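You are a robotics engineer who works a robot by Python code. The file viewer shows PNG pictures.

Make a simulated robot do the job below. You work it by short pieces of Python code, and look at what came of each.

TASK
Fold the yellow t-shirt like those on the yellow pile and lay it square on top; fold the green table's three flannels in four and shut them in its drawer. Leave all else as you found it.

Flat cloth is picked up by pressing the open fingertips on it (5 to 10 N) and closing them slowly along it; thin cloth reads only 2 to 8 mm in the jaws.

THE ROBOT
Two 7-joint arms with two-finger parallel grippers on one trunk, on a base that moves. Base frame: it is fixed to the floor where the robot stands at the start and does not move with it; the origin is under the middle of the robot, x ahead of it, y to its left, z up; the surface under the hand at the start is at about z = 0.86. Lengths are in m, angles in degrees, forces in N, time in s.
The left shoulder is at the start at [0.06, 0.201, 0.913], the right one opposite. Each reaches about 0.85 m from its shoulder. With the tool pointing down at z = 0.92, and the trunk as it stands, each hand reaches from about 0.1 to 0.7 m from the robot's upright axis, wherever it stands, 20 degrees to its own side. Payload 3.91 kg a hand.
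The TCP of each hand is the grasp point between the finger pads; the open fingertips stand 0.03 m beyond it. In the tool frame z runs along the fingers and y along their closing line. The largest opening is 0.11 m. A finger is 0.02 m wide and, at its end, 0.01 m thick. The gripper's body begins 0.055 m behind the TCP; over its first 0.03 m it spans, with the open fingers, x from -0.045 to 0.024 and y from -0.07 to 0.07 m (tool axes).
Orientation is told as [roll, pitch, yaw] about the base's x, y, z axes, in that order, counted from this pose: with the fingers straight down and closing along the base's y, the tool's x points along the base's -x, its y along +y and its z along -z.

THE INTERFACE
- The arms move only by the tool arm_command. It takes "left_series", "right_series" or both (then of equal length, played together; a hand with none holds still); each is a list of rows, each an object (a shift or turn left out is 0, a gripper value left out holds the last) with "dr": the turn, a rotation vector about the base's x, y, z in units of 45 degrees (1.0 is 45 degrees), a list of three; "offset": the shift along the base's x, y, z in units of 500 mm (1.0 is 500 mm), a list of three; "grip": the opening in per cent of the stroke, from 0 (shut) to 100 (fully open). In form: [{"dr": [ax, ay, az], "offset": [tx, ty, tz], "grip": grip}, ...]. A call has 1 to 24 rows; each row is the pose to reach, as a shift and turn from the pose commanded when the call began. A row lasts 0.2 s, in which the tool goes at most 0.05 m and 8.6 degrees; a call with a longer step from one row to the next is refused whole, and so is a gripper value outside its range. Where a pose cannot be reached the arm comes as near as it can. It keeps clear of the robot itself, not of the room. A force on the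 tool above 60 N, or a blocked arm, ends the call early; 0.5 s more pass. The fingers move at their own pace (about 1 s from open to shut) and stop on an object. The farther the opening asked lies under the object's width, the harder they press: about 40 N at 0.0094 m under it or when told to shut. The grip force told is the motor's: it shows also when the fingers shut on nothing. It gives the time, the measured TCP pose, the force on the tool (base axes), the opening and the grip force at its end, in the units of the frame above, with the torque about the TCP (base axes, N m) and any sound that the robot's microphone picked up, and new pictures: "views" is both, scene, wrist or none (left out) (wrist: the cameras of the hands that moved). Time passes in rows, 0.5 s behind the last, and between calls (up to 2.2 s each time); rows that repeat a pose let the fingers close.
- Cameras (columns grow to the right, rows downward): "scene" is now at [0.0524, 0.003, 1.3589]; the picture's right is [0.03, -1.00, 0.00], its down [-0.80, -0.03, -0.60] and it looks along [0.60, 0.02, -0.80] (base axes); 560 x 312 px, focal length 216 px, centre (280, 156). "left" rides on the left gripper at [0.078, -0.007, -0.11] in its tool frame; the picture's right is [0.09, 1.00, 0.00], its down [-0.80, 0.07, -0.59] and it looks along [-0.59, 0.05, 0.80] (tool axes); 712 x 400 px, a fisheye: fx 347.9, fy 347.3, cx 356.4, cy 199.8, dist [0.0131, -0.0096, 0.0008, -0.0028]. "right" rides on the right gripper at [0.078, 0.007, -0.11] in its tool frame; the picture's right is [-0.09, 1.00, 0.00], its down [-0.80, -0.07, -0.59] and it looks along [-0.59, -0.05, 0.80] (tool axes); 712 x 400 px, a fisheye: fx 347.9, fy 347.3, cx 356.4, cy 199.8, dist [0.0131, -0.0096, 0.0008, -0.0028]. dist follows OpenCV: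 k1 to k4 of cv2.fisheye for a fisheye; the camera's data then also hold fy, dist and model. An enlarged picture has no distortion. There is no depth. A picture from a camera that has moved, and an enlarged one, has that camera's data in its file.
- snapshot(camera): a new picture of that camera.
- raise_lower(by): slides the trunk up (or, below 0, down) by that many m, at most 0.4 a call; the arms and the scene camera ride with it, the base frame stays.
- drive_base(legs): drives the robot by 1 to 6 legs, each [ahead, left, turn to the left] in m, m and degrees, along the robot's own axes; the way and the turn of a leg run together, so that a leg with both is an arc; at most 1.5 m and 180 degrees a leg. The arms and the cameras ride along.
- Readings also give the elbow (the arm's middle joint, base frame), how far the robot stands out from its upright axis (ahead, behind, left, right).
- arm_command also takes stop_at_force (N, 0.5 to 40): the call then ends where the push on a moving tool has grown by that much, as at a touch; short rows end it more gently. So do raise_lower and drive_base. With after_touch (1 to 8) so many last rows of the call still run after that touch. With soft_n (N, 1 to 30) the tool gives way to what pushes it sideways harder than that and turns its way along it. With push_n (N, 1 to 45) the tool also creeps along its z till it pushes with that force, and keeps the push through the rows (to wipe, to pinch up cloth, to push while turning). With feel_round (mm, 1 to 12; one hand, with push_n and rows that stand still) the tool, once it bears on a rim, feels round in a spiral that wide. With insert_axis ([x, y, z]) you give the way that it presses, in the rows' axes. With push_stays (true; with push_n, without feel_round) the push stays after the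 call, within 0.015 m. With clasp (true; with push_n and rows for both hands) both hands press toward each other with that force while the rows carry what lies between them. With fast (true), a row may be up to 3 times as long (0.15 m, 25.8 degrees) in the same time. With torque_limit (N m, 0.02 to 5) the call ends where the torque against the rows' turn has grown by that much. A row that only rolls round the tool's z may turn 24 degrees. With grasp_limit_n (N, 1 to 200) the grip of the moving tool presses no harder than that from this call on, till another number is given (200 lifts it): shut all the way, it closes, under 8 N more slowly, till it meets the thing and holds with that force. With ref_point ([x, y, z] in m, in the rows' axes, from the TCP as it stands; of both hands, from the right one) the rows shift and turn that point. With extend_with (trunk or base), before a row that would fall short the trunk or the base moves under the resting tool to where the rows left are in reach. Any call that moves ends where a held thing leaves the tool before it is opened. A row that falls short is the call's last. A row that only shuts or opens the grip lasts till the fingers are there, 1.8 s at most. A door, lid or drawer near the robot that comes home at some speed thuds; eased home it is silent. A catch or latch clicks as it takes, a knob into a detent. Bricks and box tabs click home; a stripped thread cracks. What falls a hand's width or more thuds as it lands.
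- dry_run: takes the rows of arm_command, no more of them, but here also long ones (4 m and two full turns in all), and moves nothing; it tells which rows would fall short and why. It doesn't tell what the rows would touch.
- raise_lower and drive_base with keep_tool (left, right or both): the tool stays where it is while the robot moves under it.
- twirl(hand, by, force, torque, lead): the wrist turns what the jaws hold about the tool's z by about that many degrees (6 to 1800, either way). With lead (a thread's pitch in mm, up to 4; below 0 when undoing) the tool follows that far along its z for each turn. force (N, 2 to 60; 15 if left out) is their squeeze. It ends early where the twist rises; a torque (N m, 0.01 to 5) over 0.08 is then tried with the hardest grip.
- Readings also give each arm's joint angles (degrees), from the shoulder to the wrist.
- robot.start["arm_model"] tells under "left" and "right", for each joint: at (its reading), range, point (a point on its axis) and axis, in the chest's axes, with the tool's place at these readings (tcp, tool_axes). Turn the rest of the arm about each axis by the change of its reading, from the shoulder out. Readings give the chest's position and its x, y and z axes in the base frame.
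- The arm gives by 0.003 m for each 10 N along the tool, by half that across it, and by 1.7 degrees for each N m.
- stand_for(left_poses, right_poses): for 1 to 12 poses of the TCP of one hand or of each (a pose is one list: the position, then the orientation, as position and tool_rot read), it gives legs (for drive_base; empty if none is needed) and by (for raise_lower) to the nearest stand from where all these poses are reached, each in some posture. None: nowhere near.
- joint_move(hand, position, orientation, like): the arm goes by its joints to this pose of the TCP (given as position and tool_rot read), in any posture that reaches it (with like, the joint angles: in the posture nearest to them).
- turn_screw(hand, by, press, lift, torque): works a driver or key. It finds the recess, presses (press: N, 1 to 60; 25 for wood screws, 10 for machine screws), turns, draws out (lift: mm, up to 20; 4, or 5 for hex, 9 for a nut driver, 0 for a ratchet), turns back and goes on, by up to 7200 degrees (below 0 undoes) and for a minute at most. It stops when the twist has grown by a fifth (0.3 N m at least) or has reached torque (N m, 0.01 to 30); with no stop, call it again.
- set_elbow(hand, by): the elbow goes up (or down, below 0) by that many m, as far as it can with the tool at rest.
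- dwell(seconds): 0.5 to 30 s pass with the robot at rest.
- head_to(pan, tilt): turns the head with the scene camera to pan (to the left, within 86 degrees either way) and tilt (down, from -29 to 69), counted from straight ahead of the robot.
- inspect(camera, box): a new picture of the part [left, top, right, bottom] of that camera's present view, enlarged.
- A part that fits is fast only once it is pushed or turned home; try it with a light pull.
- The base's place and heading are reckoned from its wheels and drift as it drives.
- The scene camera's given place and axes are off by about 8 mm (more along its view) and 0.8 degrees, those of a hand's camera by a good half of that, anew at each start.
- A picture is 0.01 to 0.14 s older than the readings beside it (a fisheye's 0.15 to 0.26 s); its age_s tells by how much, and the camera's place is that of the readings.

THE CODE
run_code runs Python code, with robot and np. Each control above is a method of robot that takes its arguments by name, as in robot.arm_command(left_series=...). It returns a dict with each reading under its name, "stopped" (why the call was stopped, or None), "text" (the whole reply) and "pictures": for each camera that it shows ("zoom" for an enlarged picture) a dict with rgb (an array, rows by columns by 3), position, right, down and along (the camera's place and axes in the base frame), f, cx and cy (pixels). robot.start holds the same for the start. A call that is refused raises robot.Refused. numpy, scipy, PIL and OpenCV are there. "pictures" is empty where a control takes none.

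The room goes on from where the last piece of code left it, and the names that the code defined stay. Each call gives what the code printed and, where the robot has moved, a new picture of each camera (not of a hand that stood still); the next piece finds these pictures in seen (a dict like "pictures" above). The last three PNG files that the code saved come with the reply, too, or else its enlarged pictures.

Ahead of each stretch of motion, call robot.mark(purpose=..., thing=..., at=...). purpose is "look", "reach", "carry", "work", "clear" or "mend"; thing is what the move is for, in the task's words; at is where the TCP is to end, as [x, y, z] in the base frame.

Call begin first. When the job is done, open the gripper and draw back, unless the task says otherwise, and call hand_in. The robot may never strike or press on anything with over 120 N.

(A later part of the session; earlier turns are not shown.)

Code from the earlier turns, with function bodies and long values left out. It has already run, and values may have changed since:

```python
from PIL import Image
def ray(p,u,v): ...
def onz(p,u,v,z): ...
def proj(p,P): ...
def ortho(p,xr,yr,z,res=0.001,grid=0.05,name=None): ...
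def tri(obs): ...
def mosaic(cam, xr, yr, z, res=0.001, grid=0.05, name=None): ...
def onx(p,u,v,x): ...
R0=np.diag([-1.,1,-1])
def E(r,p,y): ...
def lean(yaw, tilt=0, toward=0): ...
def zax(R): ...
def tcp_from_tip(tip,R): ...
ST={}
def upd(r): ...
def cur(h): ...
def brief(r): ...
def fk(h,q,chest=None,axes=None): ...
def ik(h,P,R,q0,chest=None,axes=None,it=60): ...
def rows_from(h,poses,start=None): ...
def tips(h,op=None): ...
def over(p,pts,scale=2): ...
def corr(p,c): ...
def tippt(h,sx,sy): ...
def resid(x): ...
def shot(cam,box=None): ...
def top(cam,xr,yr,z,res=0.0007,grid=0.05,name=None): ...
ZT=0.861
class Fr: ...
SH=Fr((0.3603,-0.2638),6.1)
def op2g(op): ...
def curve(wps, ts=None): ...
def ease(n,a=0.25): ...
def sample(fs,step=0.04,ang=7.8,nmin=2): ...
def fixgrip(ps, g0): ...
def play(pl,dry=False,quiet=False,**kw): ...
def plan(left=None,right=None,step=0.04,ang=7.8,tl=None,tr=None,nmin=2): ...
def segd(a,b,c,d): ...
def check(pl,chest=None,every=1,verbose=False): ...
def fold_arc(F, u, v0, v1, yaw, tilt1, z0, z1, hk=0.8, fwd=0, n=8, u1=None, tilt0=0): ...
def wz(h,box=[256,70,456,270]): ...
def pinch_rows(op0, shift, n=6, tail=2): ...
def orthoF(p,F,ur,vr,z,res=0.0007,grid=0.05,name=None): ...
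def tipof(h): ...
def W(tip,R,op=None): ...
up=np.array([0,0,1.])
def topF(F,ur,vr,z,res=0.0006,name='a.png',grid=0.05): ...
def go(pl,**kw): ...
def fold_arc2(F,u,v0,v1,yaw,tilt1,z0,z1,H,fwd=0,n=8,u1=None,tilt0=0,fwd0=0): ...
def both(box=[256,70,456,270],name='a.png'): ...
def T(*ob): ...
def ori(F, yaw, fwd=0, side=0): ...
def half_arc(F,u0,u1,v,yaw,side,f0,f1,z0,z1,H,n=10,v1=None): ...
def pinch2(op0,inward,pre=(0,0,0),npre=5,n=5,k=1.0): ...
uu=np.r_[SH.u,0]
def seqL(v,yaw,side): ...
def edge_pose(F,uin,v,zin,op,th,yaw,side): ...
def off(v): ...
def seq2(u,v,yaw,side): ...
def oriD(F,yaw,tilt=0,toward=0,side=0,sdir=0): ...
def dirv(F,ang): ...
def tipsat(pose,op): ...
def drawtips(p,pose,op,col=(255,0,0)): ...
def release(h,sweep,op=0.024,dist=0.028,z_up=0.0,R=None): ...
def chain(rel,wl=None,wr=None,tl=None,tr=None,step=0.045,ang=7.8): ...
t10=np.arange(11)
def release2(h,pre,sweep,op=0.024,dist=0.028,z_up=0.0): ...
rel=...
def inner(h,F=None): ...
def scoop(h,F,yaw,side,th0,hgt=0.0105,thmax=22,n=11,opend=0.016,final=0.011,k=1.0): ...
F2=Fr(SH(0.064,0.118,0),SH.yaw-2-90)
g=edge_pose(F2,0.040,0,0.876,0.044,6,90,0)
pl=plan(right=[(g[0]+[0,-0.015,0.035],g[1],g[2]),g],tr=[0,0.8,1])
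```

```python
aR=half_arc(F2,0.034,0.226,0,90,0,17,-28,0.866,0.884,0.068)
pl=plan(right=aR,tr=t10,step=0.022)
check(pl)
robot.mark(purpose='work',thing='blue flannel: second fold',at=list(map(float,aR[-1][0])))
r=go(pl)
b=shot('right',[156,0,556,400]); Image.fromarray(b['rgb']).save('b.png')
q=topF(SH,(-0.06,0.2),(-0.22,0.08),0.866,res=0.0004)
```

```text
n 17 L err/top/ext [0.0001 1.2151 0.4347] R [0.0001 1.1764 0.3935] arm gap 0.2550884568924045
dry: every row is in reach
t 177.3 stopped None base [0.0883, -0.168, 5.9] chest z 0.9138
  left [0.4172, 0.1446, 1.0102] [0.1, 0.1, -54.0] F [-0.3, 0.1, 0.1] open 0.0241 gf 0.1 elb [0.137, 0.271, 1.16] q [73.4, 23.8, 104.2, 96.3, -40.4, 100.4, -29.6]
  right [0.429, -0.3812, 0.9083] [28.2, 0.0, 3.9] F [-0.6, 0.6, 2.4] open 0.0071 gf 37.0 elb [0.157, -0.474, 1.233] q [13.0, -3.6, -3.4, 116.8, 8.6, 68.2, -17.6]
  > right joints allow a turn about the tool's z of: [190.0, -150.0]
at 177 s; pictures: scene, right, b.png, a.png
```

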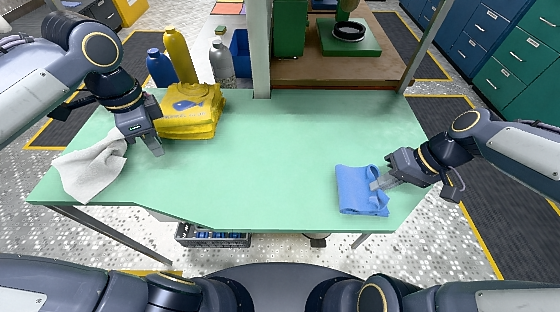

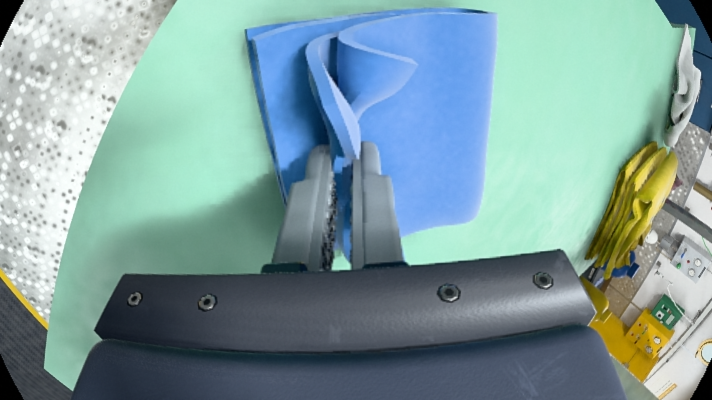

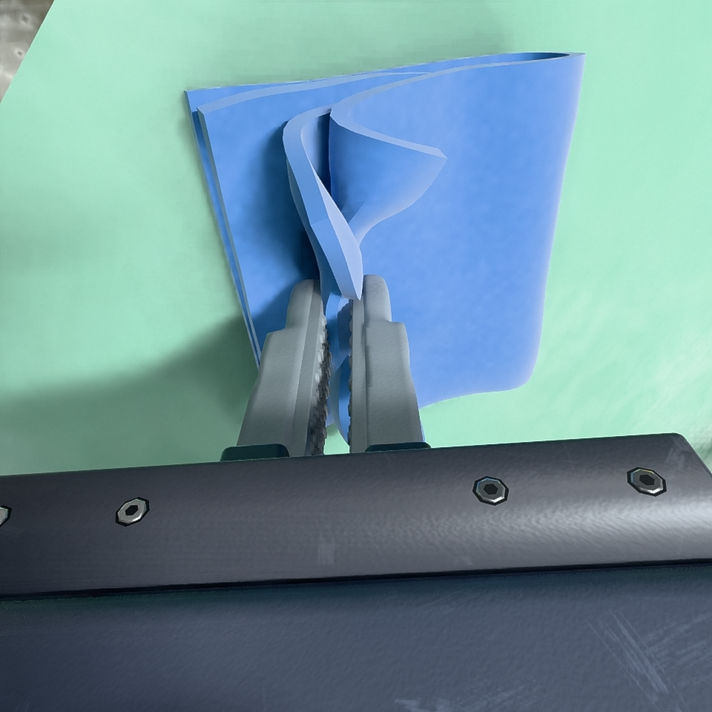

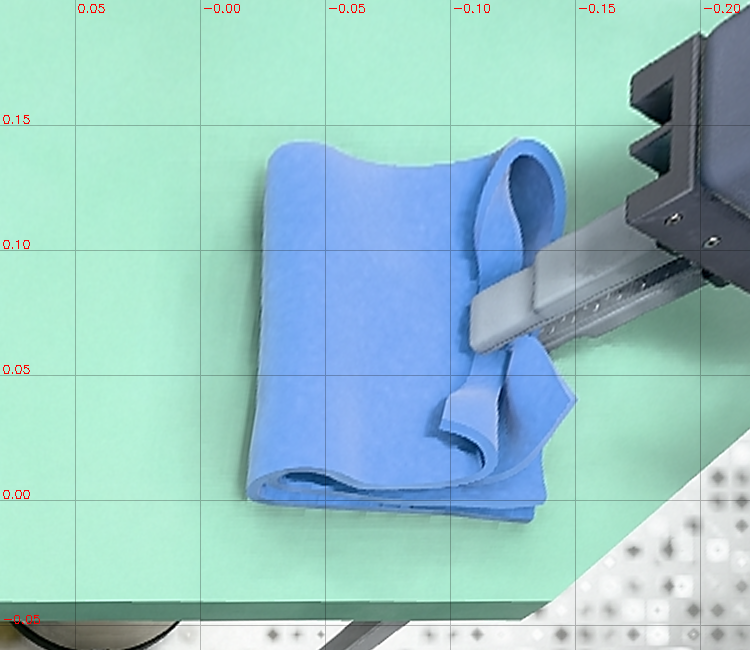

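```python
print('crease',F2.inv(onz(b,583,60,0.872)),F2.inv(onz(b,545,300,0.872)),F2.inv(onz(b,530,380,0.872)))
print('end',F2.inv(onz(b,186,92,0.863)),F2.inv(onz(b,255,365,0.863)), 'tip',F2.inv(tipof('right')))
```

```text
crease [ 0.1216 -0.0551] [0.1218 0.041 ] [0.1237 0.0886]
end [ 0.256  -0.0644] [0.2579 0.0241] tip [0.228  0.0003]
at 177 s; pictures: none, as the robot has not moved
```

```python
f2=np.r_[F2.u,0]
rel={'right':release2('right',-0.002*f2,f2,op=0.028,dist=0.03,z_up=0.002)}
pl=chain(rel,None,[W(F2(0.265,0,0.94),ori(F2,90,-18,0)),W(SH(0.12,-0.11,0.98),ori(SH,30,0,0))],tr=[0,0.4,1])
check(pl)
robot.mark(purpose='clear',thing='blue flannel',at=list(map(float,pl['right'][-1][0])))
r=go(pl)
q=topF(SH,(-0.06,0.2),(-0.22,0.08),0.87,res=0.0004)
cg=shot('scene',[30,110,170,215]); Image.fromarray(cg['rgb']).resize((1120,624),Image.LANCZOS).save('b.png')
```

```text
n 18 L err/top/ext [0.0001 1.2152 0.4346] R [0.0001 1.215  0.4438] arm gap 0.40267681654957027
dry: every row is in reach
t 181.4 stopped None base [0.0883, -0.168, 5.9] chest z 0.9138
  left [0.4172, 0.1447, 1.0102] [0.1, 0.1, -54.0] F [-0.3, 0.0, -0.1] open 0.0241 gf 0.1 elb [0.136, 0.271, 1.16] q [73.5, 23.8, 104.3, 96.4, -40.4, 100.4, -29.6]
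  right [0.4908, -0.3598, 1.0102] [0.3, 0.2, 36.1] F [0.3, -0.2, 0.8] open 0.0282 gf 0.1 elb [0.2, -0.4741, 1.231] q [0.0, 3.8, 13.3, 94.1, -20.2, 87.5, -14.8]
  > right joints allow a turn about the tool's z of: [180.0, -160.0]
at 181 s; pictures: scene, right, a.png, b.png
```

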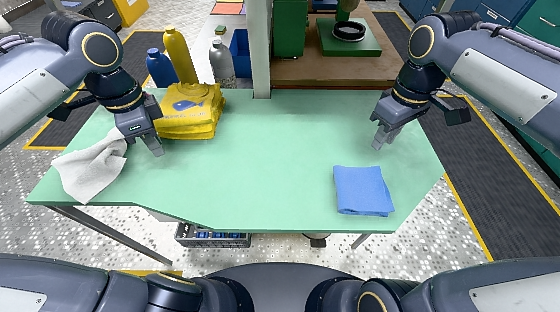

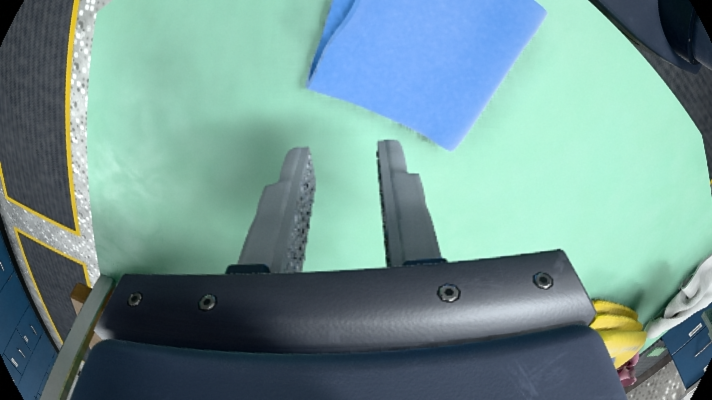

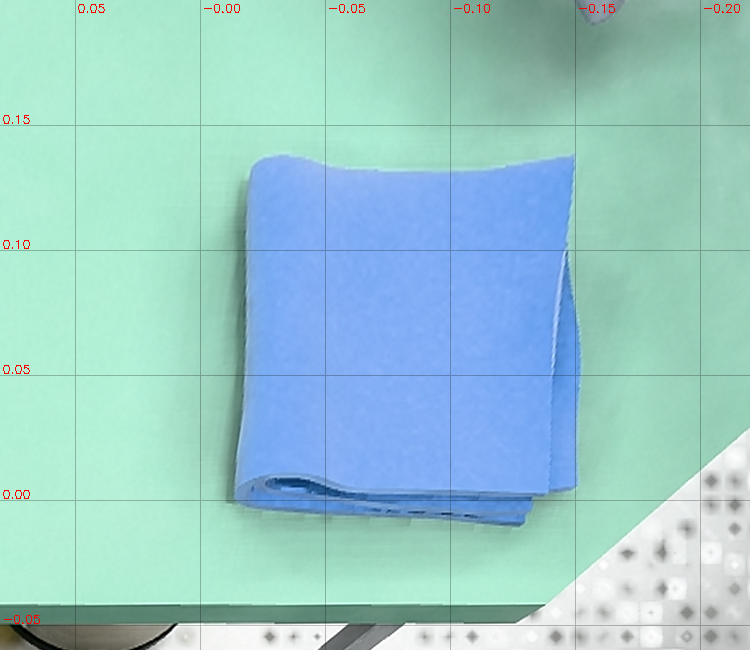

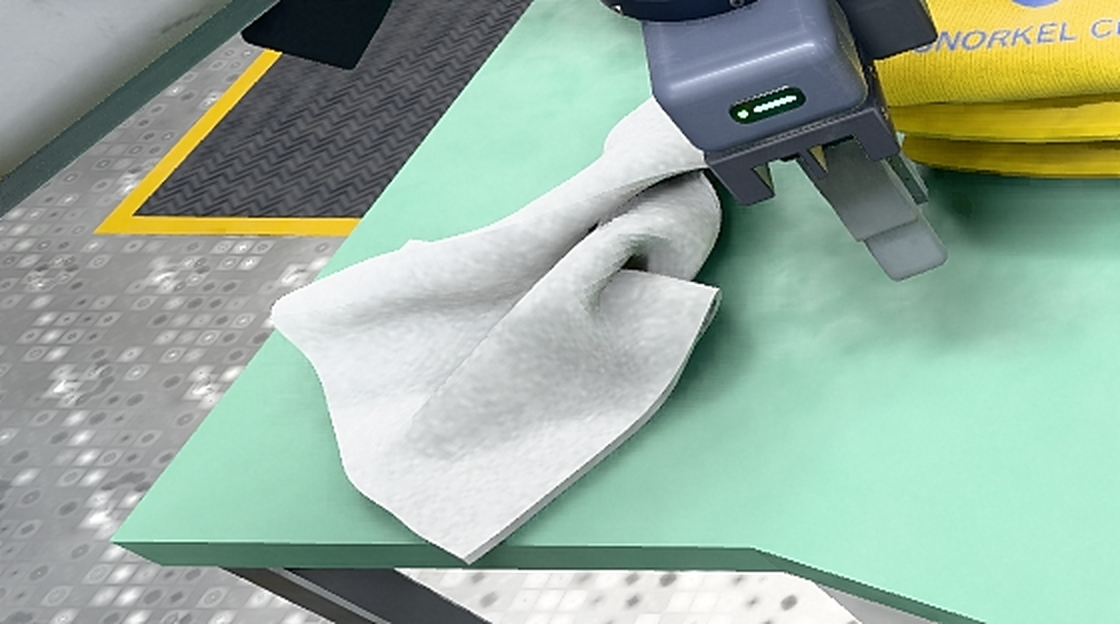

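```python
Et=onz(cg,470/2,560/2,0.864); print('E',SH.inv(Et),SH.inv(onz(cg,640/2,425/2,0.866)),SH.inv(onz(cg,350/2,480/2,0.864)))
print('table edge',SH.inv(onz(cg,300/2,543/2,ZT)),SH.inv(onz(cg,750/2,547/2,ZT)),SH.inv(onz(cg,113/2,541/2,ZT)))
orthoF(cg,SH,(-0.02,0.3),(0.5,0.85),0.864,res=0.0004,name='a.png');
```

```text
E [0.0179 0.6046] [0.0817 0.5635] [0.0544 0.6769]
table edge [0.0263 0.6829] [0.0263 0.4938] [0.0264 0.7617]
at 181 s; pictures: a.png
```

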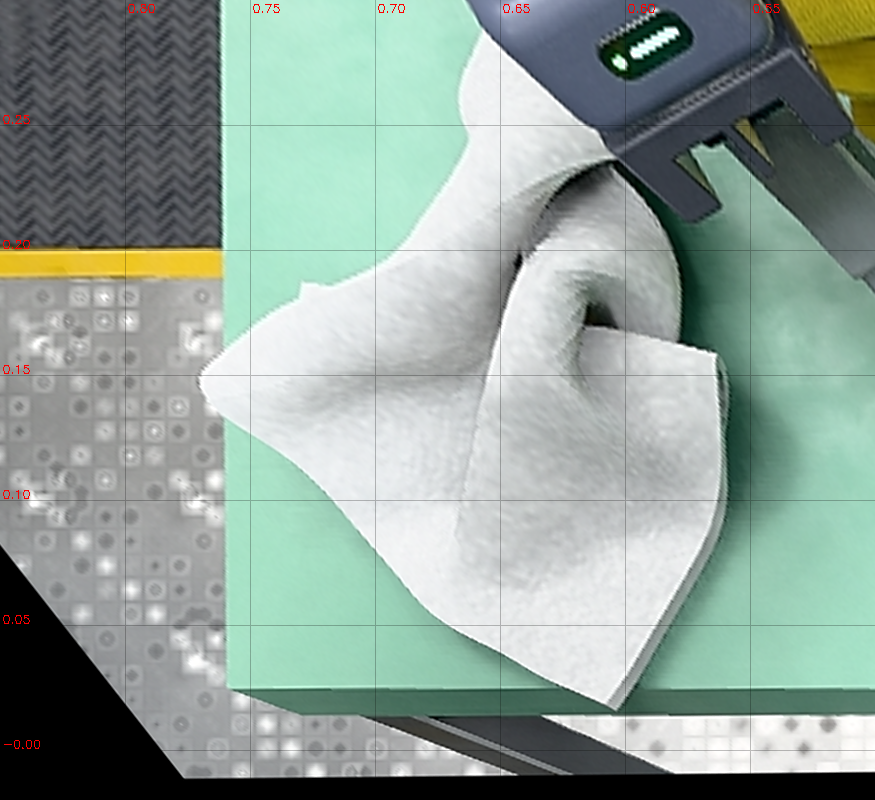

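```python
FE=Fr(SH(0.018,0.604,0),SH.yaw+16)
RE=ori(FE,-90,0,0)
gE=W(FE(0.038,0,0.872),RE,0.040)
pl=plan(left=[W(FE(0.04,-0.015,0.92),RE,0.04),gE],tl=[0,0.8,1])
FD=Fr(SH(0.0,0.285,0),SH.yaw-45)   # along the target square's diagonal
hang=[W(FE(0.06,0,0.95),ori(FE,-90,15,0)),W(SH(0.10,0.58,1.08),oriD(SH,-105,48,-15)),W(SH(0.08,0.50,1.21),oriD(SH,-128,72,-38)),W(FD(-0.02,0,1.215),ori(FD,-90,74,0))]
lay=[W(FD(0.03,0,1.15),ori(FD,-90,66,0)),W(FD(0.14,0,1.04),ori(FD,-90,42,0)),W(FD(0.25,0,0.935),ori(FD,-90,12,0)),W(FD(0.31,0,0.878),ori(FD,-90,-10,0))]
s2=sample({'left':curve([gE[:2]]+hang+lay)},step=0.045)
full={'left':pl['left']+s2['left']}
check(full,every=2,verbose=True); t=play(full,dry=True)
```

```text
0 [0.    1.215 0.435 0.    1.215 0.444 0.403] [ 76.  25. 106.  96. -41. 101. -31.] [ -0.   4.  13.  94. -20.  87. -15.]
2 [0.    1.21  0.442 0.    1.215 0.444 0.403] [ 86.  31. 112.  94. -48. 106. -42.] [ -0.   4.  13.  94. -20.  87. -15.]
4 [0.    1.194 0.45  0.    1.215 0.444 0.403] [ 92.  38. 115.  92. -55. 109. -54.] [ -0.   4.  13.  94. -20.  87. -15.]
6 [0.    1.171 0.453 0.    1.215 0.444 0.403] [ 95.  43. 115.  92. -60. 109. -64.] [ -0.   4.  13.  94. -20.  87. -15.]
8 [0.    1.135 0.444 0.    1.215 0.444 0.403] [ 98.  47. 113.  94. -65. 107. -69.] [ -0.   4.  13.  94. -20.  87. -15.]
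10 [0.    1.107 0.433 0.    1.215 0.444 0.403] [ 99.  50. 111.  97. -67. 104. -69.] [ -0.   4.  13.  94. -20.  87. -15.]
12 [0.    1.119 0.435 0.    1.215 0.444 0.403] [100.  49. 113.  96. -67. 104. -69.] [ -0.   4.  13.  94. -20.  87. -15.]
14 [0.    1.141 0.439 0.    1.215 0.444 0.403] [101.  48. 117.  95. -67. 103. -70.] [ -0.   4.  13.  94. -20.  87. -15.]
16 [0.    1.169 0.442 0.    1.215 0.444 0.403] [103.  48. 122.  94. -67. 102. -70.] [ -0.   4.  13.  94. -20.  87. -15.]
18 [0.    1.193 0.447 0.    1.215 0.444 0.403] [104.  48. 129.  93. -67. 100. -74.] [ -0.   4.  13.  94. -20.  87. -15.]
20 [0.    0.    0.452 0.    1.215 0.444 0.403] [104.  51. 135.  92. -67.  99. -80.] [ -0.   4.  13.  94. -20.  87. -15.]
22 [0.    0.    0.454 0.    1.215 0.444 0.403] [104.  54. 141.  92. -66.  97. -86.] [ -0.   4.  13.  94. -20.  87. -15.]
24 [0.    0.    0.458 0.    1.215 0.444 0.403] [102.  56. 146.  90. -63.  94. -93.] [ -0.   4.  13.  94. -20.  87. -15.]
26 [0.001 0.    0.476 0.    1.215 0.444 0.403] [ 108.   52.  146.   86.  -50.   86. -103.] [ -0.   4.  13.  94. -20.  87. -15.]
28 [0.001 0.    0.499 0.    1.215 0.444 0.403] [ 112.   47.  146.   80.  -33.   81. -112.] [ -0.   4.  13.  94. -20.  87. -15.]
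30 [0.002 0.    0.495 0.    1.215 0.444 0.403] [ 116.   46.  146.   81.  -19.   76. -121.] [ -0.   4.  13.  94. -20.  87. -15.]
32 [0.055 0.    0.458 0.    1.215 0.444 0.403] [ 128.   45.  146.   91.   -7.   70. -122.] [ -0.   4.  13.  94. -20.  87. -15.]
34 [0.161 0.    0.4   0.    1.215 0.444 0.403] [ 128.   50.  146.  104.  -10.   65. -108.] [ -0.   4.  13.  94. -20.  87. -15.]
36 [0.235 0.    0.356 0.    1.215 0.444 0.403] [128.  53. 146. 114. -10.  60. -97.] [ -0.   4.  13.  94. -20.  87. -15.]
38 [0.209 0.    0.332 0.    1.215 0.444 0.403] [115.  50. 146. 119. -26.  61. -83.] [ -0.   4.  13.  94. -20.  87. -15.]
40 [0.05  0.    0.342 0.    1.215 0.444 0.403] [ 72.  47. 146. 117. -54.  76. -61.] [ -0.   4.  13.  94. -20.  87. -15.]
42 [0.    0.    0.351 0.    1.215 0.444 0.368] [ 64.  38. 134. 115. -53.  72. -62.] [ -0.   4.  13.  94. -20.  87. -15.]
44 [0.    1.204 0.379 0.    1.215 0.444 0.315] [ 48.  26. 106. 109. -46.  66. -69.] [ -0.   4.  13.  94. -20.  87. -15.]
46 [0.    1.184 0.423 0.    1.215 0.444 0.268] [ 18.  32.  76.  99. -48.  73. -68.] [ -0.   4.  13.  94. -20.  87. -15.]
48 [0.    1.163 0.47  0.    1.215 0.444 0.238] [  4.  44.  67.  87. -53.  84. -67.] [ -0.   4.  13.  94. -20.  87. -15.]
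50 [0.    1.143 0.51  0.    1.215 0.444 0.216] [ -4.  52.  60.  77. -54.  92. -70.] [ -0.   4.  13.  94. -20.  87. -15.]
52 [0.    1.127 0.541 0.    1.215 0.444 0.201] [-10.  58.  57.  67. -55.  98. -72.] [ -0.   4.  13.  94. -20.  87. -15.]
54 [0.    1.115 0.562 0.    1.215 0.444 0.196] [-13.  62.  55.  61. -55. 103. -74.] [ -0.   4.  13.  94. -20.  87. -15.]
56 [0.    1.109 0.572 0.    1.215 0.444 0.194] [-15.  64.  53.  57. -55. 105. -75.] [ -0.   4.  13.  94. -20.  87. -15.]
n 57 L err/top/ext [0.2352 1.2151 0.5717] R [0.     1.2152 0.4443] arm gap 0.19448402992414965
dry: left hand would fall short: row 14, 15, 16, 17, 18, 19, 20, 21 (row 14: joint 1, 3 at its end (1 is at the shoulder); short by 0.048 m and 4.0 degrees; another posture of the arm reaches the last pose; with extend_with the robot looks for a place from which the rows are in reach)
at 181 s; pictures: scene
```

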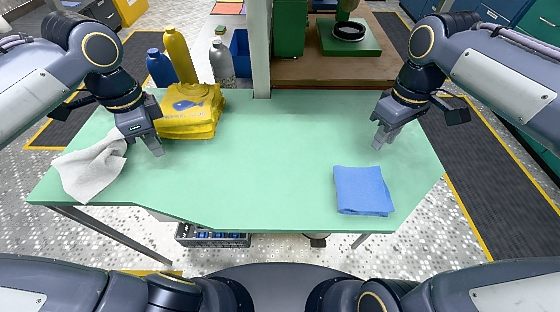

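```python
robot.mark(purpose='reach',thing='grey flannel: near corner',at=list(map(float,gE[0])))
r=brief(robot.set_elbow(hand='left',by=0.07))
pl=plan(left=[W(FE(0.04,-0.015,0.92),RE,0.04),gE],tl=[0,0.8,1])
hang=[W(FE(0.06,0,0.95),ori(FE,-90,12,0)),W(SH(0.11,0.58,1.08),oriD(SH,-108,42,-18)),W(SH(0.09,0.48,1.205),oriD(SH,-132,64,-42)),W(FD(0.015,0.02,1.21),oriD(SH,-140,64,-50))]
lay=[W(FD(0.06,0.015,1.14),ori(FD,-90,58,0)),W(FD(0.16,0.008,1.03),ori(FD,-90,38,0)),W(FD(0.255,0,0.935),ori(FD,-90,12,0)),W(FD(0.31,0,0.878),ori(FD,-90,-10,0))]
s2=sample({'left':curve([gE[:2]]+hang+lay)},step=0.045)
full={'left':pl['left']+s2['left']}
check(full,every=4,verbose=True); t=play(full,dry=True)
```

```text
t 182.7 stopped None base [0.0883, -0.168, 5.9] chest z 0.9132
  left [0.4174, 0.1444, 1.0101] [0.1, 0.1, -54.0] F [0.0, 0.1, 0.1] open 0.0241 gf 0.0 elb [0.105, 0.169, 1.225] q [100.8, 2.8, 110.1, 96.2, -22.6, 88.3, -49.4]
  right [0.4907, -0.3602, 1.0098] [0.3, 0.2, 36.0] F [0.0, -0.3, 0.7] open 0.0282 gf 0.1 elb [0.2, -0.474, 1.23] q [0.0, 3.8, 13.3, 94.0, -20.1, 87.5, -14.7]
0 [0.    1.215 0.436 0.    1.215 0.444 0.403] [101.   4. 110.  96. -24.  89. -51.] [ -0.   4.  13.  94. -20.  87. -15.]
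4 [0.    1.194 0.451 0.    1.215 0.444 0.403] [107.  19. 107.  92. -38.  93. -69.] [ -0.   4.  13.  94. -20.  87. -15.]
8 [0.    1.135 0.445 0.    1.215 0.444 0.403] [107.  28. 100.  94. -47.  89. -81.] [ -0.   4.  13.  94. -20.  87. -15.]
12 [0.    1.121 0.437 0.    1.215 0.444 0.403] [109.  30. 100.  96. -49.  85. -81.] [ -0.   4.  13.  94. -20.  87. -15.]
16 [0.    1.18  0.452 0.    1.215 0.444 0.403] [118.  27. 113.  92. -47.  84. -83.] [ -0.   4.  13.  94. -20.  87. -15.]
20 [0.    1.226 0.471 0.    1.215 0.444 0.403] [119.  34. 125.  87. -45.  84. -96.] [ -0.   4.  13.  94. -20.  87. -15.]
24 [0.    0.    0.486 0.    1.215 0.444 0.403] [ 114.   42.  135.   83.  -43.   85. -110.] [ -0.   4.  13.  94. -20.  87. -15.]
28 [0.    0.    0.52  0.    1.215 0.444 0.403] [ 105.   43.  144.   74.  -31.   88. -114.] [ -0.   4.  13.  94. -20.  87. -15.]
32 [0.101 0.    0.454 0.    1.215 0.444 0.403] [ 126.   39.  146.   92.   -9.   74. -116.] [ -0.   4.  13.  94. -20.  87. -15.]
36 [0.111 0.    0.389 0.    1.215 0.444 0.403] [ 85.  44. 146. 107. -43.  77. -73.] [ -0.   4.  13.  94. -20.  87. -15.]
40 [0.    1.225 0.37  0.    1.215 0.444 0.355] [ 71.  27. 128. 111. -42.  64. -73.] [ -0.   4.  13.  94. -20.  87. -15.]
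44 [0.    1.178 0.443 0.    1.215 0.444 0.255] [  96.  -36.  109.   94.   26.   64. -127.] [ -0.   4.  13.  94. -20.  87. -15.]
48 [0.    1.136 0.526 0.    1.215 0.444 0.204] [ 113.  -56.  119.   72.   27.   82. -122.] [ -0.   4.  13.  94. -20.  87. -15.]
52 [0.    1.112 0.568 0.    1.215 0.444 0.179] [ 120.  -65.  122.   58.   27.   93. -119.] [ -0.   4.  13.  94. -20.  87. -15.]
n 54 L err/top/ext [0.1107 1.2256 0.568 ] R [0.     1.2148 0.4444] arm gap 0.17919319636980477
dry: left hand would fall short: row 15, 16, 17, 18, 19, 20 (row 15: joint 1, 3 at its end (1 is at the shoulder); short by 0.071 m and 3.0 degrees; another posture of the arm reaches the last pose; with extend_with the robot looks for a place from which the rows are in reach)
at 183 s; pictures: scene
```

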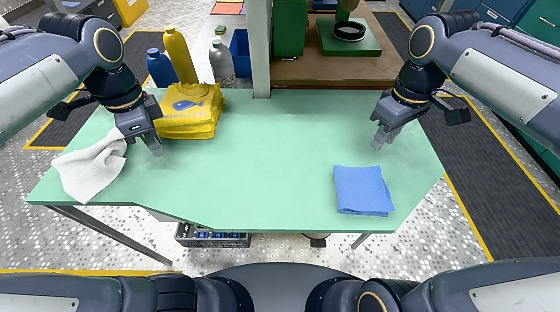

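```python
hov=W(FE(0.04,-0.005,0.94),RE)
for seed in([50,10,10,95,-20,85,-40],[60,15,30,95,-25,85,-40],[70,20,50,95,-30,88,-50]):
    qh,e,pts=ik('left',hov[0],hov[1],seed); print(np.round(qh),round(e,4),'elbow',SH.inv(pts[3]),pts[3][2])
    q=qh.copy(); worst=0; qs=[]
    for P,R,_ in [gE]+s2['left']:
        q,e,pts=ik('left',P,R,q); worst=max(worst,e); qs.append(q.copy())
    qs=np.array(qs); print('  worst',round(worst,4),qs.min(0).round(),qs.max(0).round())
    q0=np.array(ST['left_joint angles']); path=np.array([fk('left',q0+(qh-q0)*s)[0] for s in np.linspace(0,1,7)]); print('  ',np.c_[SH.inv(path),path[:,2]].round(3).tolist())
```

```text
[  49.    1.   16.   88.  -17.   80. -106.] 0.0 elbow [-0.2015  0.4455] 1.2296244592905752
  worst 0.0002 [  37.  -70.   -3.   57.  -18.   63. -169.] [ 117.    4.  110.  112.   51.   97. -106.]
   [[0.099, 0.4, 1.011], [0.103, 0.432, 1.001], [0.104, 0.466, 0.992], [0.1, 0.502, 0.984], [0.091, 0.538, 0.978], [0.077, 0.574, 0.973], [0.058, 0.61, 0.97]]
[  72.    1.   39.   88.  -18.   80. -106.] 0.0 elbow [-0.203   0.4476] 1.2288302549724053
  worst 0.0037 [  51.  -76.    7.   57.  -21.   68. -171.] [ 116.    5.   99.  112.   58.  101. -104.]
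   [[0.099, 0.4, 1.011], [0.103, 0.432, 1.002], [0.103, 0.467, 0.994], [0.099, 0.502, 0.986], [0.09, 0.538, 0.98], [0.076, 0.575, 0.974], [0.058, 0.61, 0.97]]
[  96.    2.   64.   88.  -19.   80. -105.] 0.0 elbow [-0.2063  0.4524] 1.2269542129166593
  worst 0.0061 [  51.  -76.    8.   57.  -25.   68. -171.] [ 116.    8.   99.  112.   59.  101. -100.]
   [[0.099, 0.4, 1.011], [0.103, 0.433, 1.004], [0.103, 0.467, 0.996], [0.098, 0.503, 0.988], [0.089, 0.539, 0.982], [0.076, 0.575, 0.975], [0.058, 0.61, 0.97]]
at 183 s; pictures: none, as the robot has not moved
```

```python
def mkpath(yw):
    RE=ori(FE,yw,0,0); gE=W(FE(0.038,0,0.872),RE,0.040)
    hang=[W(FE(0.06,0,0.95),ori(FE,yw,12,0)),W(SH(0.13,0.59,1.07),oriD(SH,yw-10,42,-10)),W(SH(0.14,0.52,1.175),oriD(SH,yw-28,74,-28)),W(SH(0.15,0.25,1.18),oriD(SH,yw-38,77,-38)),W(FD(0.39,0,1.175),ori(FD,yw,77,0))]
    lay=[W(FD(0.36,0,1.11),ori(FD,yw,68,0)),W(FD(0.24,0,1.0),ori(FD,yw,42,0)),W(FD(0.12,0,0.91),ori(FD,yw,22,0)),W(FD(0.056,0,0.874),ori(FD,yw,15,0))]
    return gE,hang,lay
for yw in(-90,90):
    gE,hang,lay=mkpath(yw); s2=sample({'left':curve([gE[:2]]+hang+lay)},step=0.045); hov=W(FE(0.04,-0.005,0.94),gE[1])
    for seed in([50,10,10,95,-20,85,-40],[50,25,40,95,-35,88,-50],[55,35,60,95,-45,92,-50]):
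        seed=list(seed); seed[6]+=(yw+90)*-1+ (360 if yw==90 else 0)*0
        if yw==90: seed[6]=100
        qh,e,pts=ik('left',hov[0],hov[1],seed); q=qh.copy(); worst=0; qs=[];top_=0
        for P,R,_ in [gE]+s2['left']:
            q,e,pts=ik('left',P,R,q); worst=max(worst,e); qs.append(q.copy()); top_=max([top_]+[p[2] for p in(pts[3],pts[5]) if SH.inv(p)[0]>0])
        qs=np.array(qs); print(yw,np.round(qh),'worst',round(worst,4),'top',round(top_,3),qs.min(0).round(),qs.max(0).round())
gE,hang,lay=mkpath(-90); s2=sample({'left':curve([gE[:2]]+hang+lay)},step=0.045)
pl=plan(left=[W(FE(0.04,-0.015,0.92),gE[1],0.04),gE],tl=[0,0.8,1])
t=play({'left':pl['left']+s2['left']},dry=True)
```

```text
-90 [  49.    1.   16.   88.  -17.   80. -106.] worst 0.0071 top 1.232 [ -14.  -26.  -23.   84.  -43.   14. -171.] [ 51.  21.  58. 130.  53.  76. -71.]
-90 [  81.    1.   48.   88.  -18.   80. -106.] worst 0.0153 top 1.232 [ -14.  -26.  -20.   84.  -43.   14. -171.] [ 85.  21.  60. 130.  56.  80. -71.]
-90 [105.  30. 106.  88. -50.  98. -80.] worst 0.0091 top 1.232 [  68.  -21.  100.   84.  -54.   14. -145.] [116.  55. 146. 130.  47.  90. -74.]
90 [ 49.   1.  15.  88. -17.  80.  74.] worst 0.0002 top 1.232 [ 31. -28.  -7.  84. -18.  17.   4.] [104.   4. 128. 130.  65.  77.  73.]
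90 [ 74.   1.  41.  88. -18.  80.  74.] worst 0.0001 top 1.232 [ 55. -47.  11.  84. -21.  40.   1.] [ 92.   5.  96. 130.  91.  82.  76.]
90 [95. -5. 98. 93. -5. 80. 61.] worst 0.358 top 1.232 [ 68. -21.  98.  81. -33.  14.  35.] [116.  16. 146. 130.  47.  68.  98.]
dry: left hand would fall short: row 14 (row 14: joint 3 at its end (1 is at the shoulder); short by 0.038 m and 1.0 degrees; another posture of the arm reaches the last pose; with extend_with the robot looks for a place from which the rows are in reach)
at 183 s; pictures: scene
```

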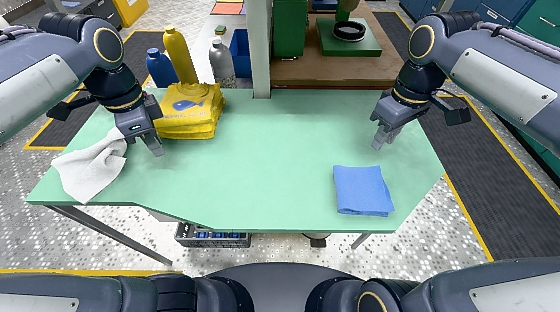

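```python
gE,hang,lay=mkpath(90); hov=W(FE(0.04,-0.005,0.93),gE[1])
robot.mark(purpose='reach',thing='grey flannel: near corner',at=list(map(float,gE[0])))
r=brief(robot.joint_move(hand='left',position=[float(x) for x in hov[0]],orientation=[float(x) for x in hov[1].as_euler('xyz',degrees=True)],like=[45,2,10,89,-17,80,74]))
pl=plan(left=[gE],step=0.02,nmin=4)
s2=sample({'left':curve([gE[:2]]+hang+lay)},step=0.045)
t=play({'left':pl['left']+s2['left']},dry=True)
r=go(pl)
a=shot('left',[156,0,556,400])
```

```text
t 186.0 stopped None base [0.0883, -0.168, 5.9] chest z 0.9137
  left [0.3527, 0.3493, 0.9595] [0.0, -0.1, 112.2] F [-0.1, 0.0, 0.2] open 0.0241 gf 0.1 elb [0.112, 0.159, 1.229] q [67.2, 1.0, 33.3, 90.0, -17.6, 78.0, 74.1]
  right [0.4906, -0.3597, 1.01] [0.3, 0.2, 36.0] F [-0.1, 0.1, 0.6] open 0.0282 gf 0.0 elb [0.2, -0.474, 1.231] q [0.0, 3.8, 13.3, 94.1, -20.1, 87.4, -14.7]
dry: every row is in reach
dry: every row is in reach
t 187.2 stopped None base [0.0883, -0.168, 5.9] chest z 0.9137
  left [0.3494, 0.3522, 0.9019] [0.1, -0.2, 112.1] F [0.1, 0.2, -0.1] open 0.0371 gf 0.0 elb [0.117, 0.176, 1.223] q [67.3, 4.3, 31.3, 96.9, -19.9, 68.4, 75.2]
  right [0.4906, -0.3597, 1.0101] [0.3, 0.2, 36.0] F [0.1, 0.1, 0.4] open 0.0282 gf 0.0 elb [0.2, -0.474, 1.231] q [0.0, 3.8, 13.3, 94.1, -20.1, 87.4, -14.7]
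  > left joints allow a turn about the tool's z of: [250.0, -90.0]
at 187 s; pictures: scene, left, 300_zoom.png
```

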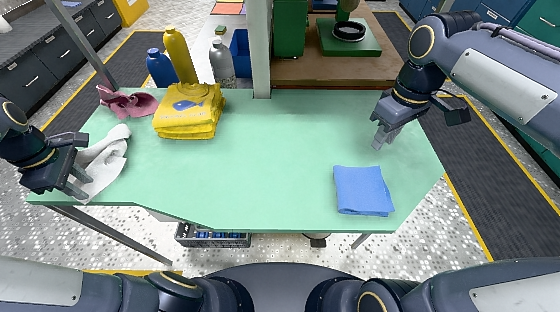

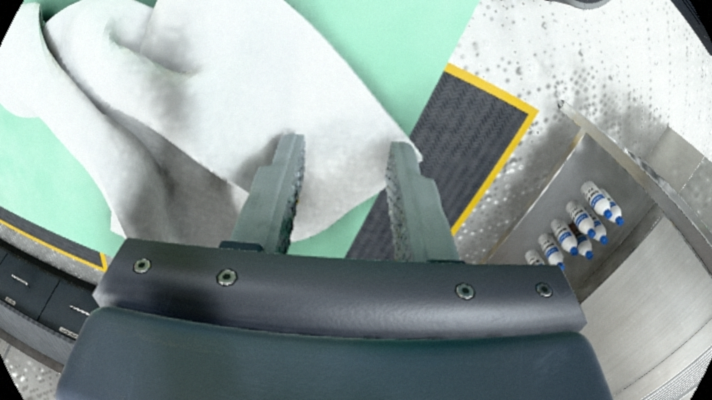

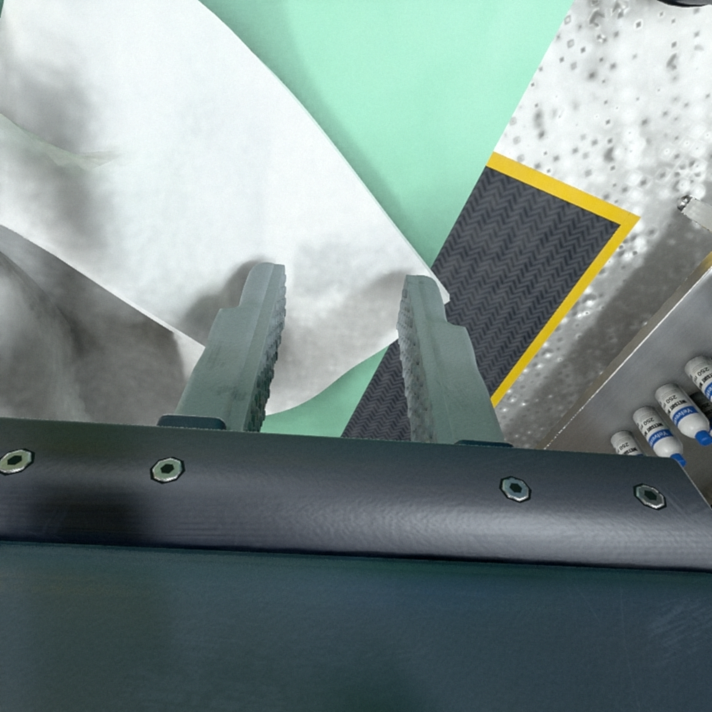

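```python
fe=np.r_[FE.u,0]
robot.mark(purpose='work',thing='grey flannel: pinch the corner',at=list(map(float,gE[0]-[0,0,0.008])))
r=brief(robot.arm_command(left_series=pinch2(0.0371,fe,-0.003*up,npre=4,n=6),push_n=8))
a=shot('left',[256,70,456,270])
```

```text
t 190.5 stopped None base [0.0883, -0.168, 5.9] chest z 0.9137
  left [0.3629, 0.3578, 0.8932] [-0.2, -0.2, 111.9] F [-2.3, 0.1, 9.3] open 0.0044 gf 39.8 elb [0.124, 0.192, 1.215] q [65.6, 7.4, 31.2, 95.2, -21.9, 67.8, 77.2]
  right [0.4907, -0.3602, 1.0099] [0.3, 0.1, 36.0] F [-0.1, 0.3, 0.5] open 0.0282 gf 0.1 elb [0.201, -0.474, 1.231] q [0.1, 3.9, 13.3, 94.1, -20.1, 87.3, -14.7]
  > left joints allow a turn about the tool's z of: [280.0, -90.0]
at 191 s; pictures: scene, left, 303_zoom.png
```

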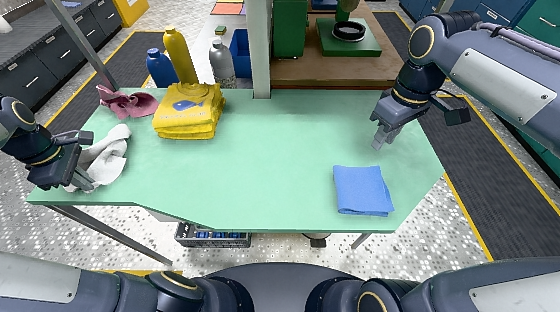

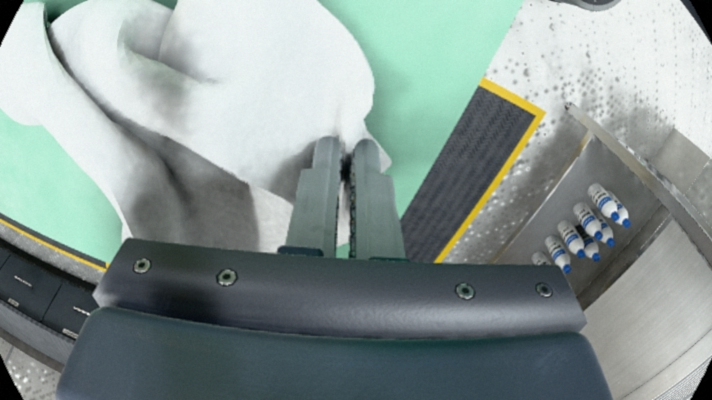

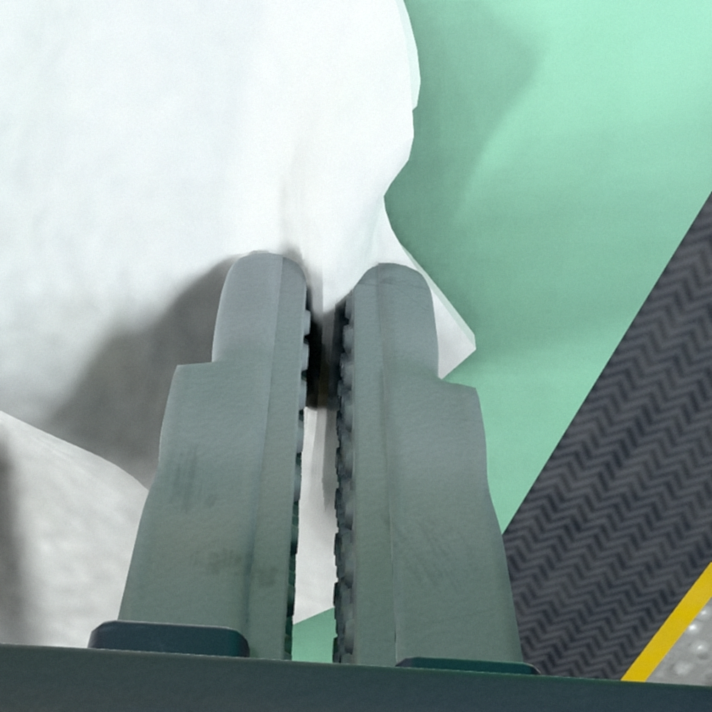

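```python
hang=[W(FE(0.065,0,0.95),ori(FE,90,12,0)),W(SH(0.125,0.59,1.07),oriD(SH,80,42,-10)),W(SH(0.125,0.56,1.18),oriD(SH,65,74,-25)),W(SH(0.125,0.38,1.185),oriD(SH,55,76,-35)),W(SH(0.17,0.16,1.18),oriD(SH,48,77,-42))]
pl=plan(left=hang,right=[W(SH(0.16,-0.25,0.98),ori(SH,60,0,0))],step=0.04)
check(pl)
robot.mark(purpose='carry',thing='grey flannel: lift and hang out',at=list(map(float,hang[-1][0])))
r=go(pl)
c=shot('scene',[140,20,400,180]); Image.fromarray(c['rgb']).resize((1120,624),Image.LANCZOS).save('c.png')
```

```text
n 37 L err/top/ext [0.0002 1.2344 0.4913] R [0.0001 1.215  0.5037] arm gap 0.39978259322096193
dry: every row is in reach
t 200.2 stopped None base [0.0883, -0.168, 5.9] chest z 0.9136
  left [0.4889, -0.0698, 1.1861] [-77.2, -0.1, 54.2] F [0.0, 0.1, -0.4] open 0.0044 gf 39.6 elb [0.02, -0.016, 1.231] q [54.2, -33.0, 53.0, 109.1, 78.7, 48.8, 11.5]
  right [0.5458, -0.4947, 1.0106] [0.0, 0.0, 66.2] F [0.1, 0.1, 0.5] open 0.0282 gf 0.1 elb [0.233, -0.482, 1.223] q [13.5, 9.4, 5.3, 78.8, -20.7, 88.8, -68.4]
  > left joints allow a turn about the tool's z of: [300.0, -160.0]
  > right joints allow a turn about the tool's z of: [240.0, -100.0]
at 201 s; pictures: scene, right, left, c.png
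```

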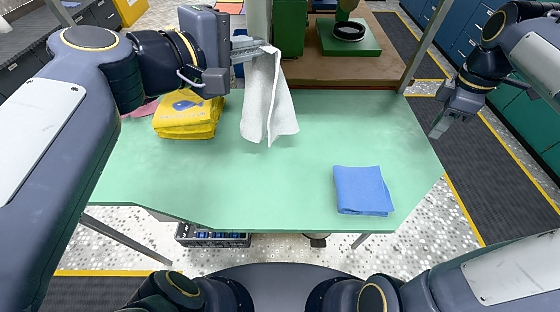

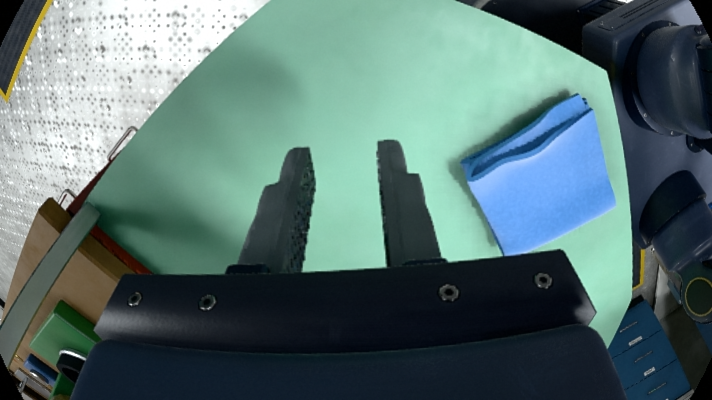

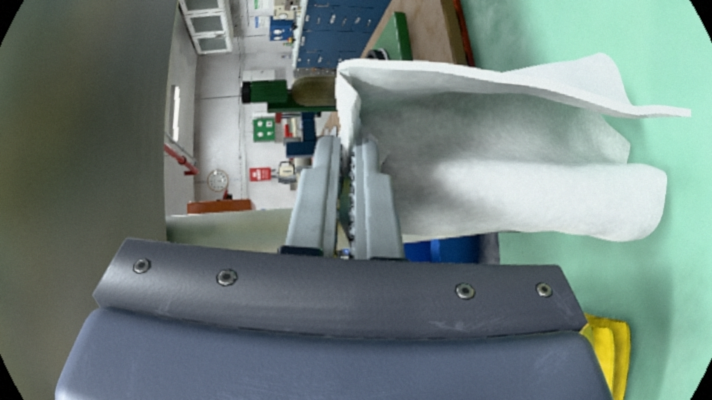

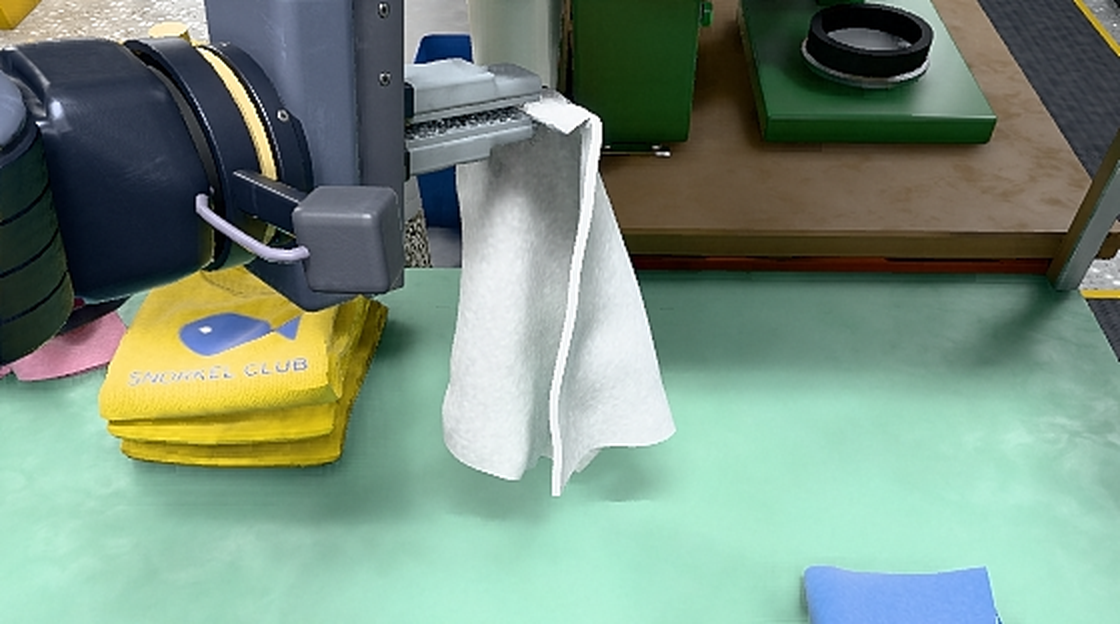

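```python
a=shot('left',[480,20,712,260]); pl_=shot('left')
print('corner');Fp=T((c,557/2,494/2),(pl_,690,113))
print('top');T((c,597/2,120/2),(pl_,341,63))
print('flute');T((c,675/2,430/2),(pl_,603,55))
print('left flute');T((c,518/2,478/2),(pl_,666,174))
print('bottom');T((c,580/2,470/2),(pl_,629,147))
print(SH.inv(tipof('left')),tipof('left')[2])
```

```text
corner
[0.0947 0.1478] 0.9984 [array([ 0.4, -0.3]), array([0.6, 0.8])]
top
[0.1404 0.1268] 1.1856 [array([-0.4, -0.9]), array([ 1.5, -0.9])]
flute
[0.1664 0.0782] 0.9745 [array([-0.7,  0.9]), array([-1.6, -0.8])]
left flute
[0.1391 0.1764] 0.96 [array([-0.3,  0.2]), array([-0.4, -0.6])]
bottom
[0.2159 0.1399] 0.8821 [array([ 0.1, -0.1]), array([0.1, 0.1])]
[0.1703 0.1597] 1.179453555194543
at 201 s; pictures: 310_zoom.png
```

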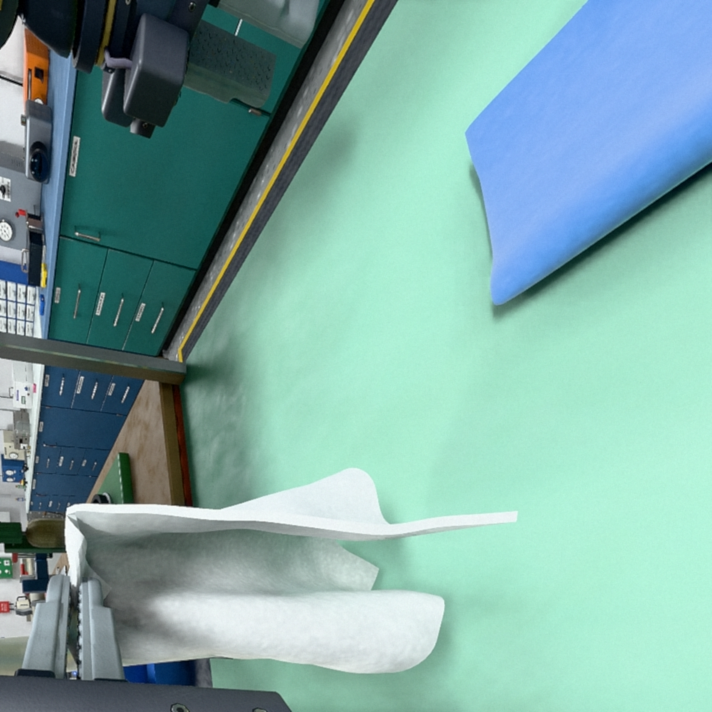

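```python
tipL=SH(0.195,0.17,1.18); RL=oriD(SH,128,77,38)
rot=RL*cur('left')[1].inv(); Fpred=tipL+rot.apply(Fp-tipof('left')); print(SH.inv(Fpred),Fpred[2])
RRg=oriD(SH,52,55,52); zr=zax(RRg)
pre=Fpred-zr*0.05+dirv(SH,52)*0.0+up*0.01
pl=plan(left=[W(tipL,RL)],right=[W(SH(0.13,-0.10,1.02),oriD(SH,56,30,52),0.05),W(pre,RRg,0.05)],ang=5)
check(pl)
robot.mark(purpose='reach',thing='grey flannel: second corner',at=list(map(float,tcp_from_tip(Fpred,RRg))))
r=go(pl)
```

```text
[0.1931 0.0929] 0.9992351414006312
n 21 L err/top/ext [0.0002 1.233  0.4874] R [0.0001 1.2308 0.5018] arm gap 0.1366304164112651
dry: left hand would fall short: row 18, 19, 20, 21 (row 18: the arm would meet the robot's body; short by 0.002 m and 4.0 degrees; another posture of the arm reaches the last pose; with extend_with the robot looks for a place from which the rows are in reach)
NOT RUN
at 201 s; pictures: scene
```

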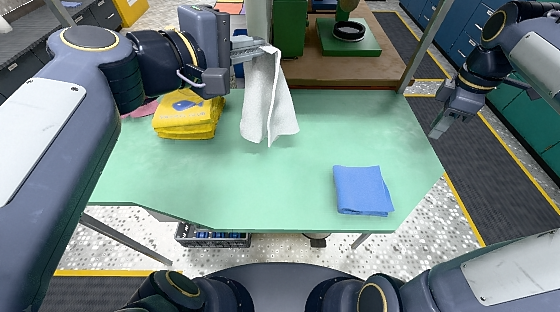

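```python
tipL=SH(0.215,0.215,1.18); RL=oriD(SH,110,77,20)
rot=RL*cur('left')[1].inv(); Fpred=tipL+rot.apply(Fp-tipof('left')); print(SH.inv(Fpred),Fpred[2])
RRg=oriD(SH,48,55,48); zr=zax(RRg)
pre=Fpred-zr*0.05+up*0.005
pl=plan(left=[W(tipL,RL)],right=[W(SH(0.12,-0.08,1.02),oriD(SH,54,30,48),0.05),W(pre,RRg,0.05)],ang=5)
check(pl)
r=go(pl)
```

```text
[0.1894 0.1422] 0.9992351414006312
n 16 L err/top/ext [0.0002 1.233  0.4232] R [0.0001 1.2321 0.5   ] arm gap 0.152757745659211
dry: every row is in reach
t 206.6 stopped None base [0.0883, -0.168, 5.9] chest z 0.9136
  left [0.5246, -0.04, 1.1867] [-77.0, -0.1, 116.1] F [0.2, -0.1, -1.0] open 0.0044 gf 39.8 elb [0.038, -0.07, 1.223] q [64.3, -40.8, 85.5, 99.0, -45.2, 39.3, 160.4]
  right [0.4948, -0.1557, 1.0507] [0.3, -54.9, 53.8] F [-0.6, -0.1, -0.3] open 0.0473 gf 0.0 elb [0.155, -0.48, 1.23] q [-1.4, -4.0, 26.0, 114.8, 12.7, 27.9, -35.4]
  > left joints allow a turn about the tool's z of: [350.0, -10.0]
  > right joints allow a turn about the tool's z of: [250.0, -140.0]
at 207 s; pictures: scene, right, left
```

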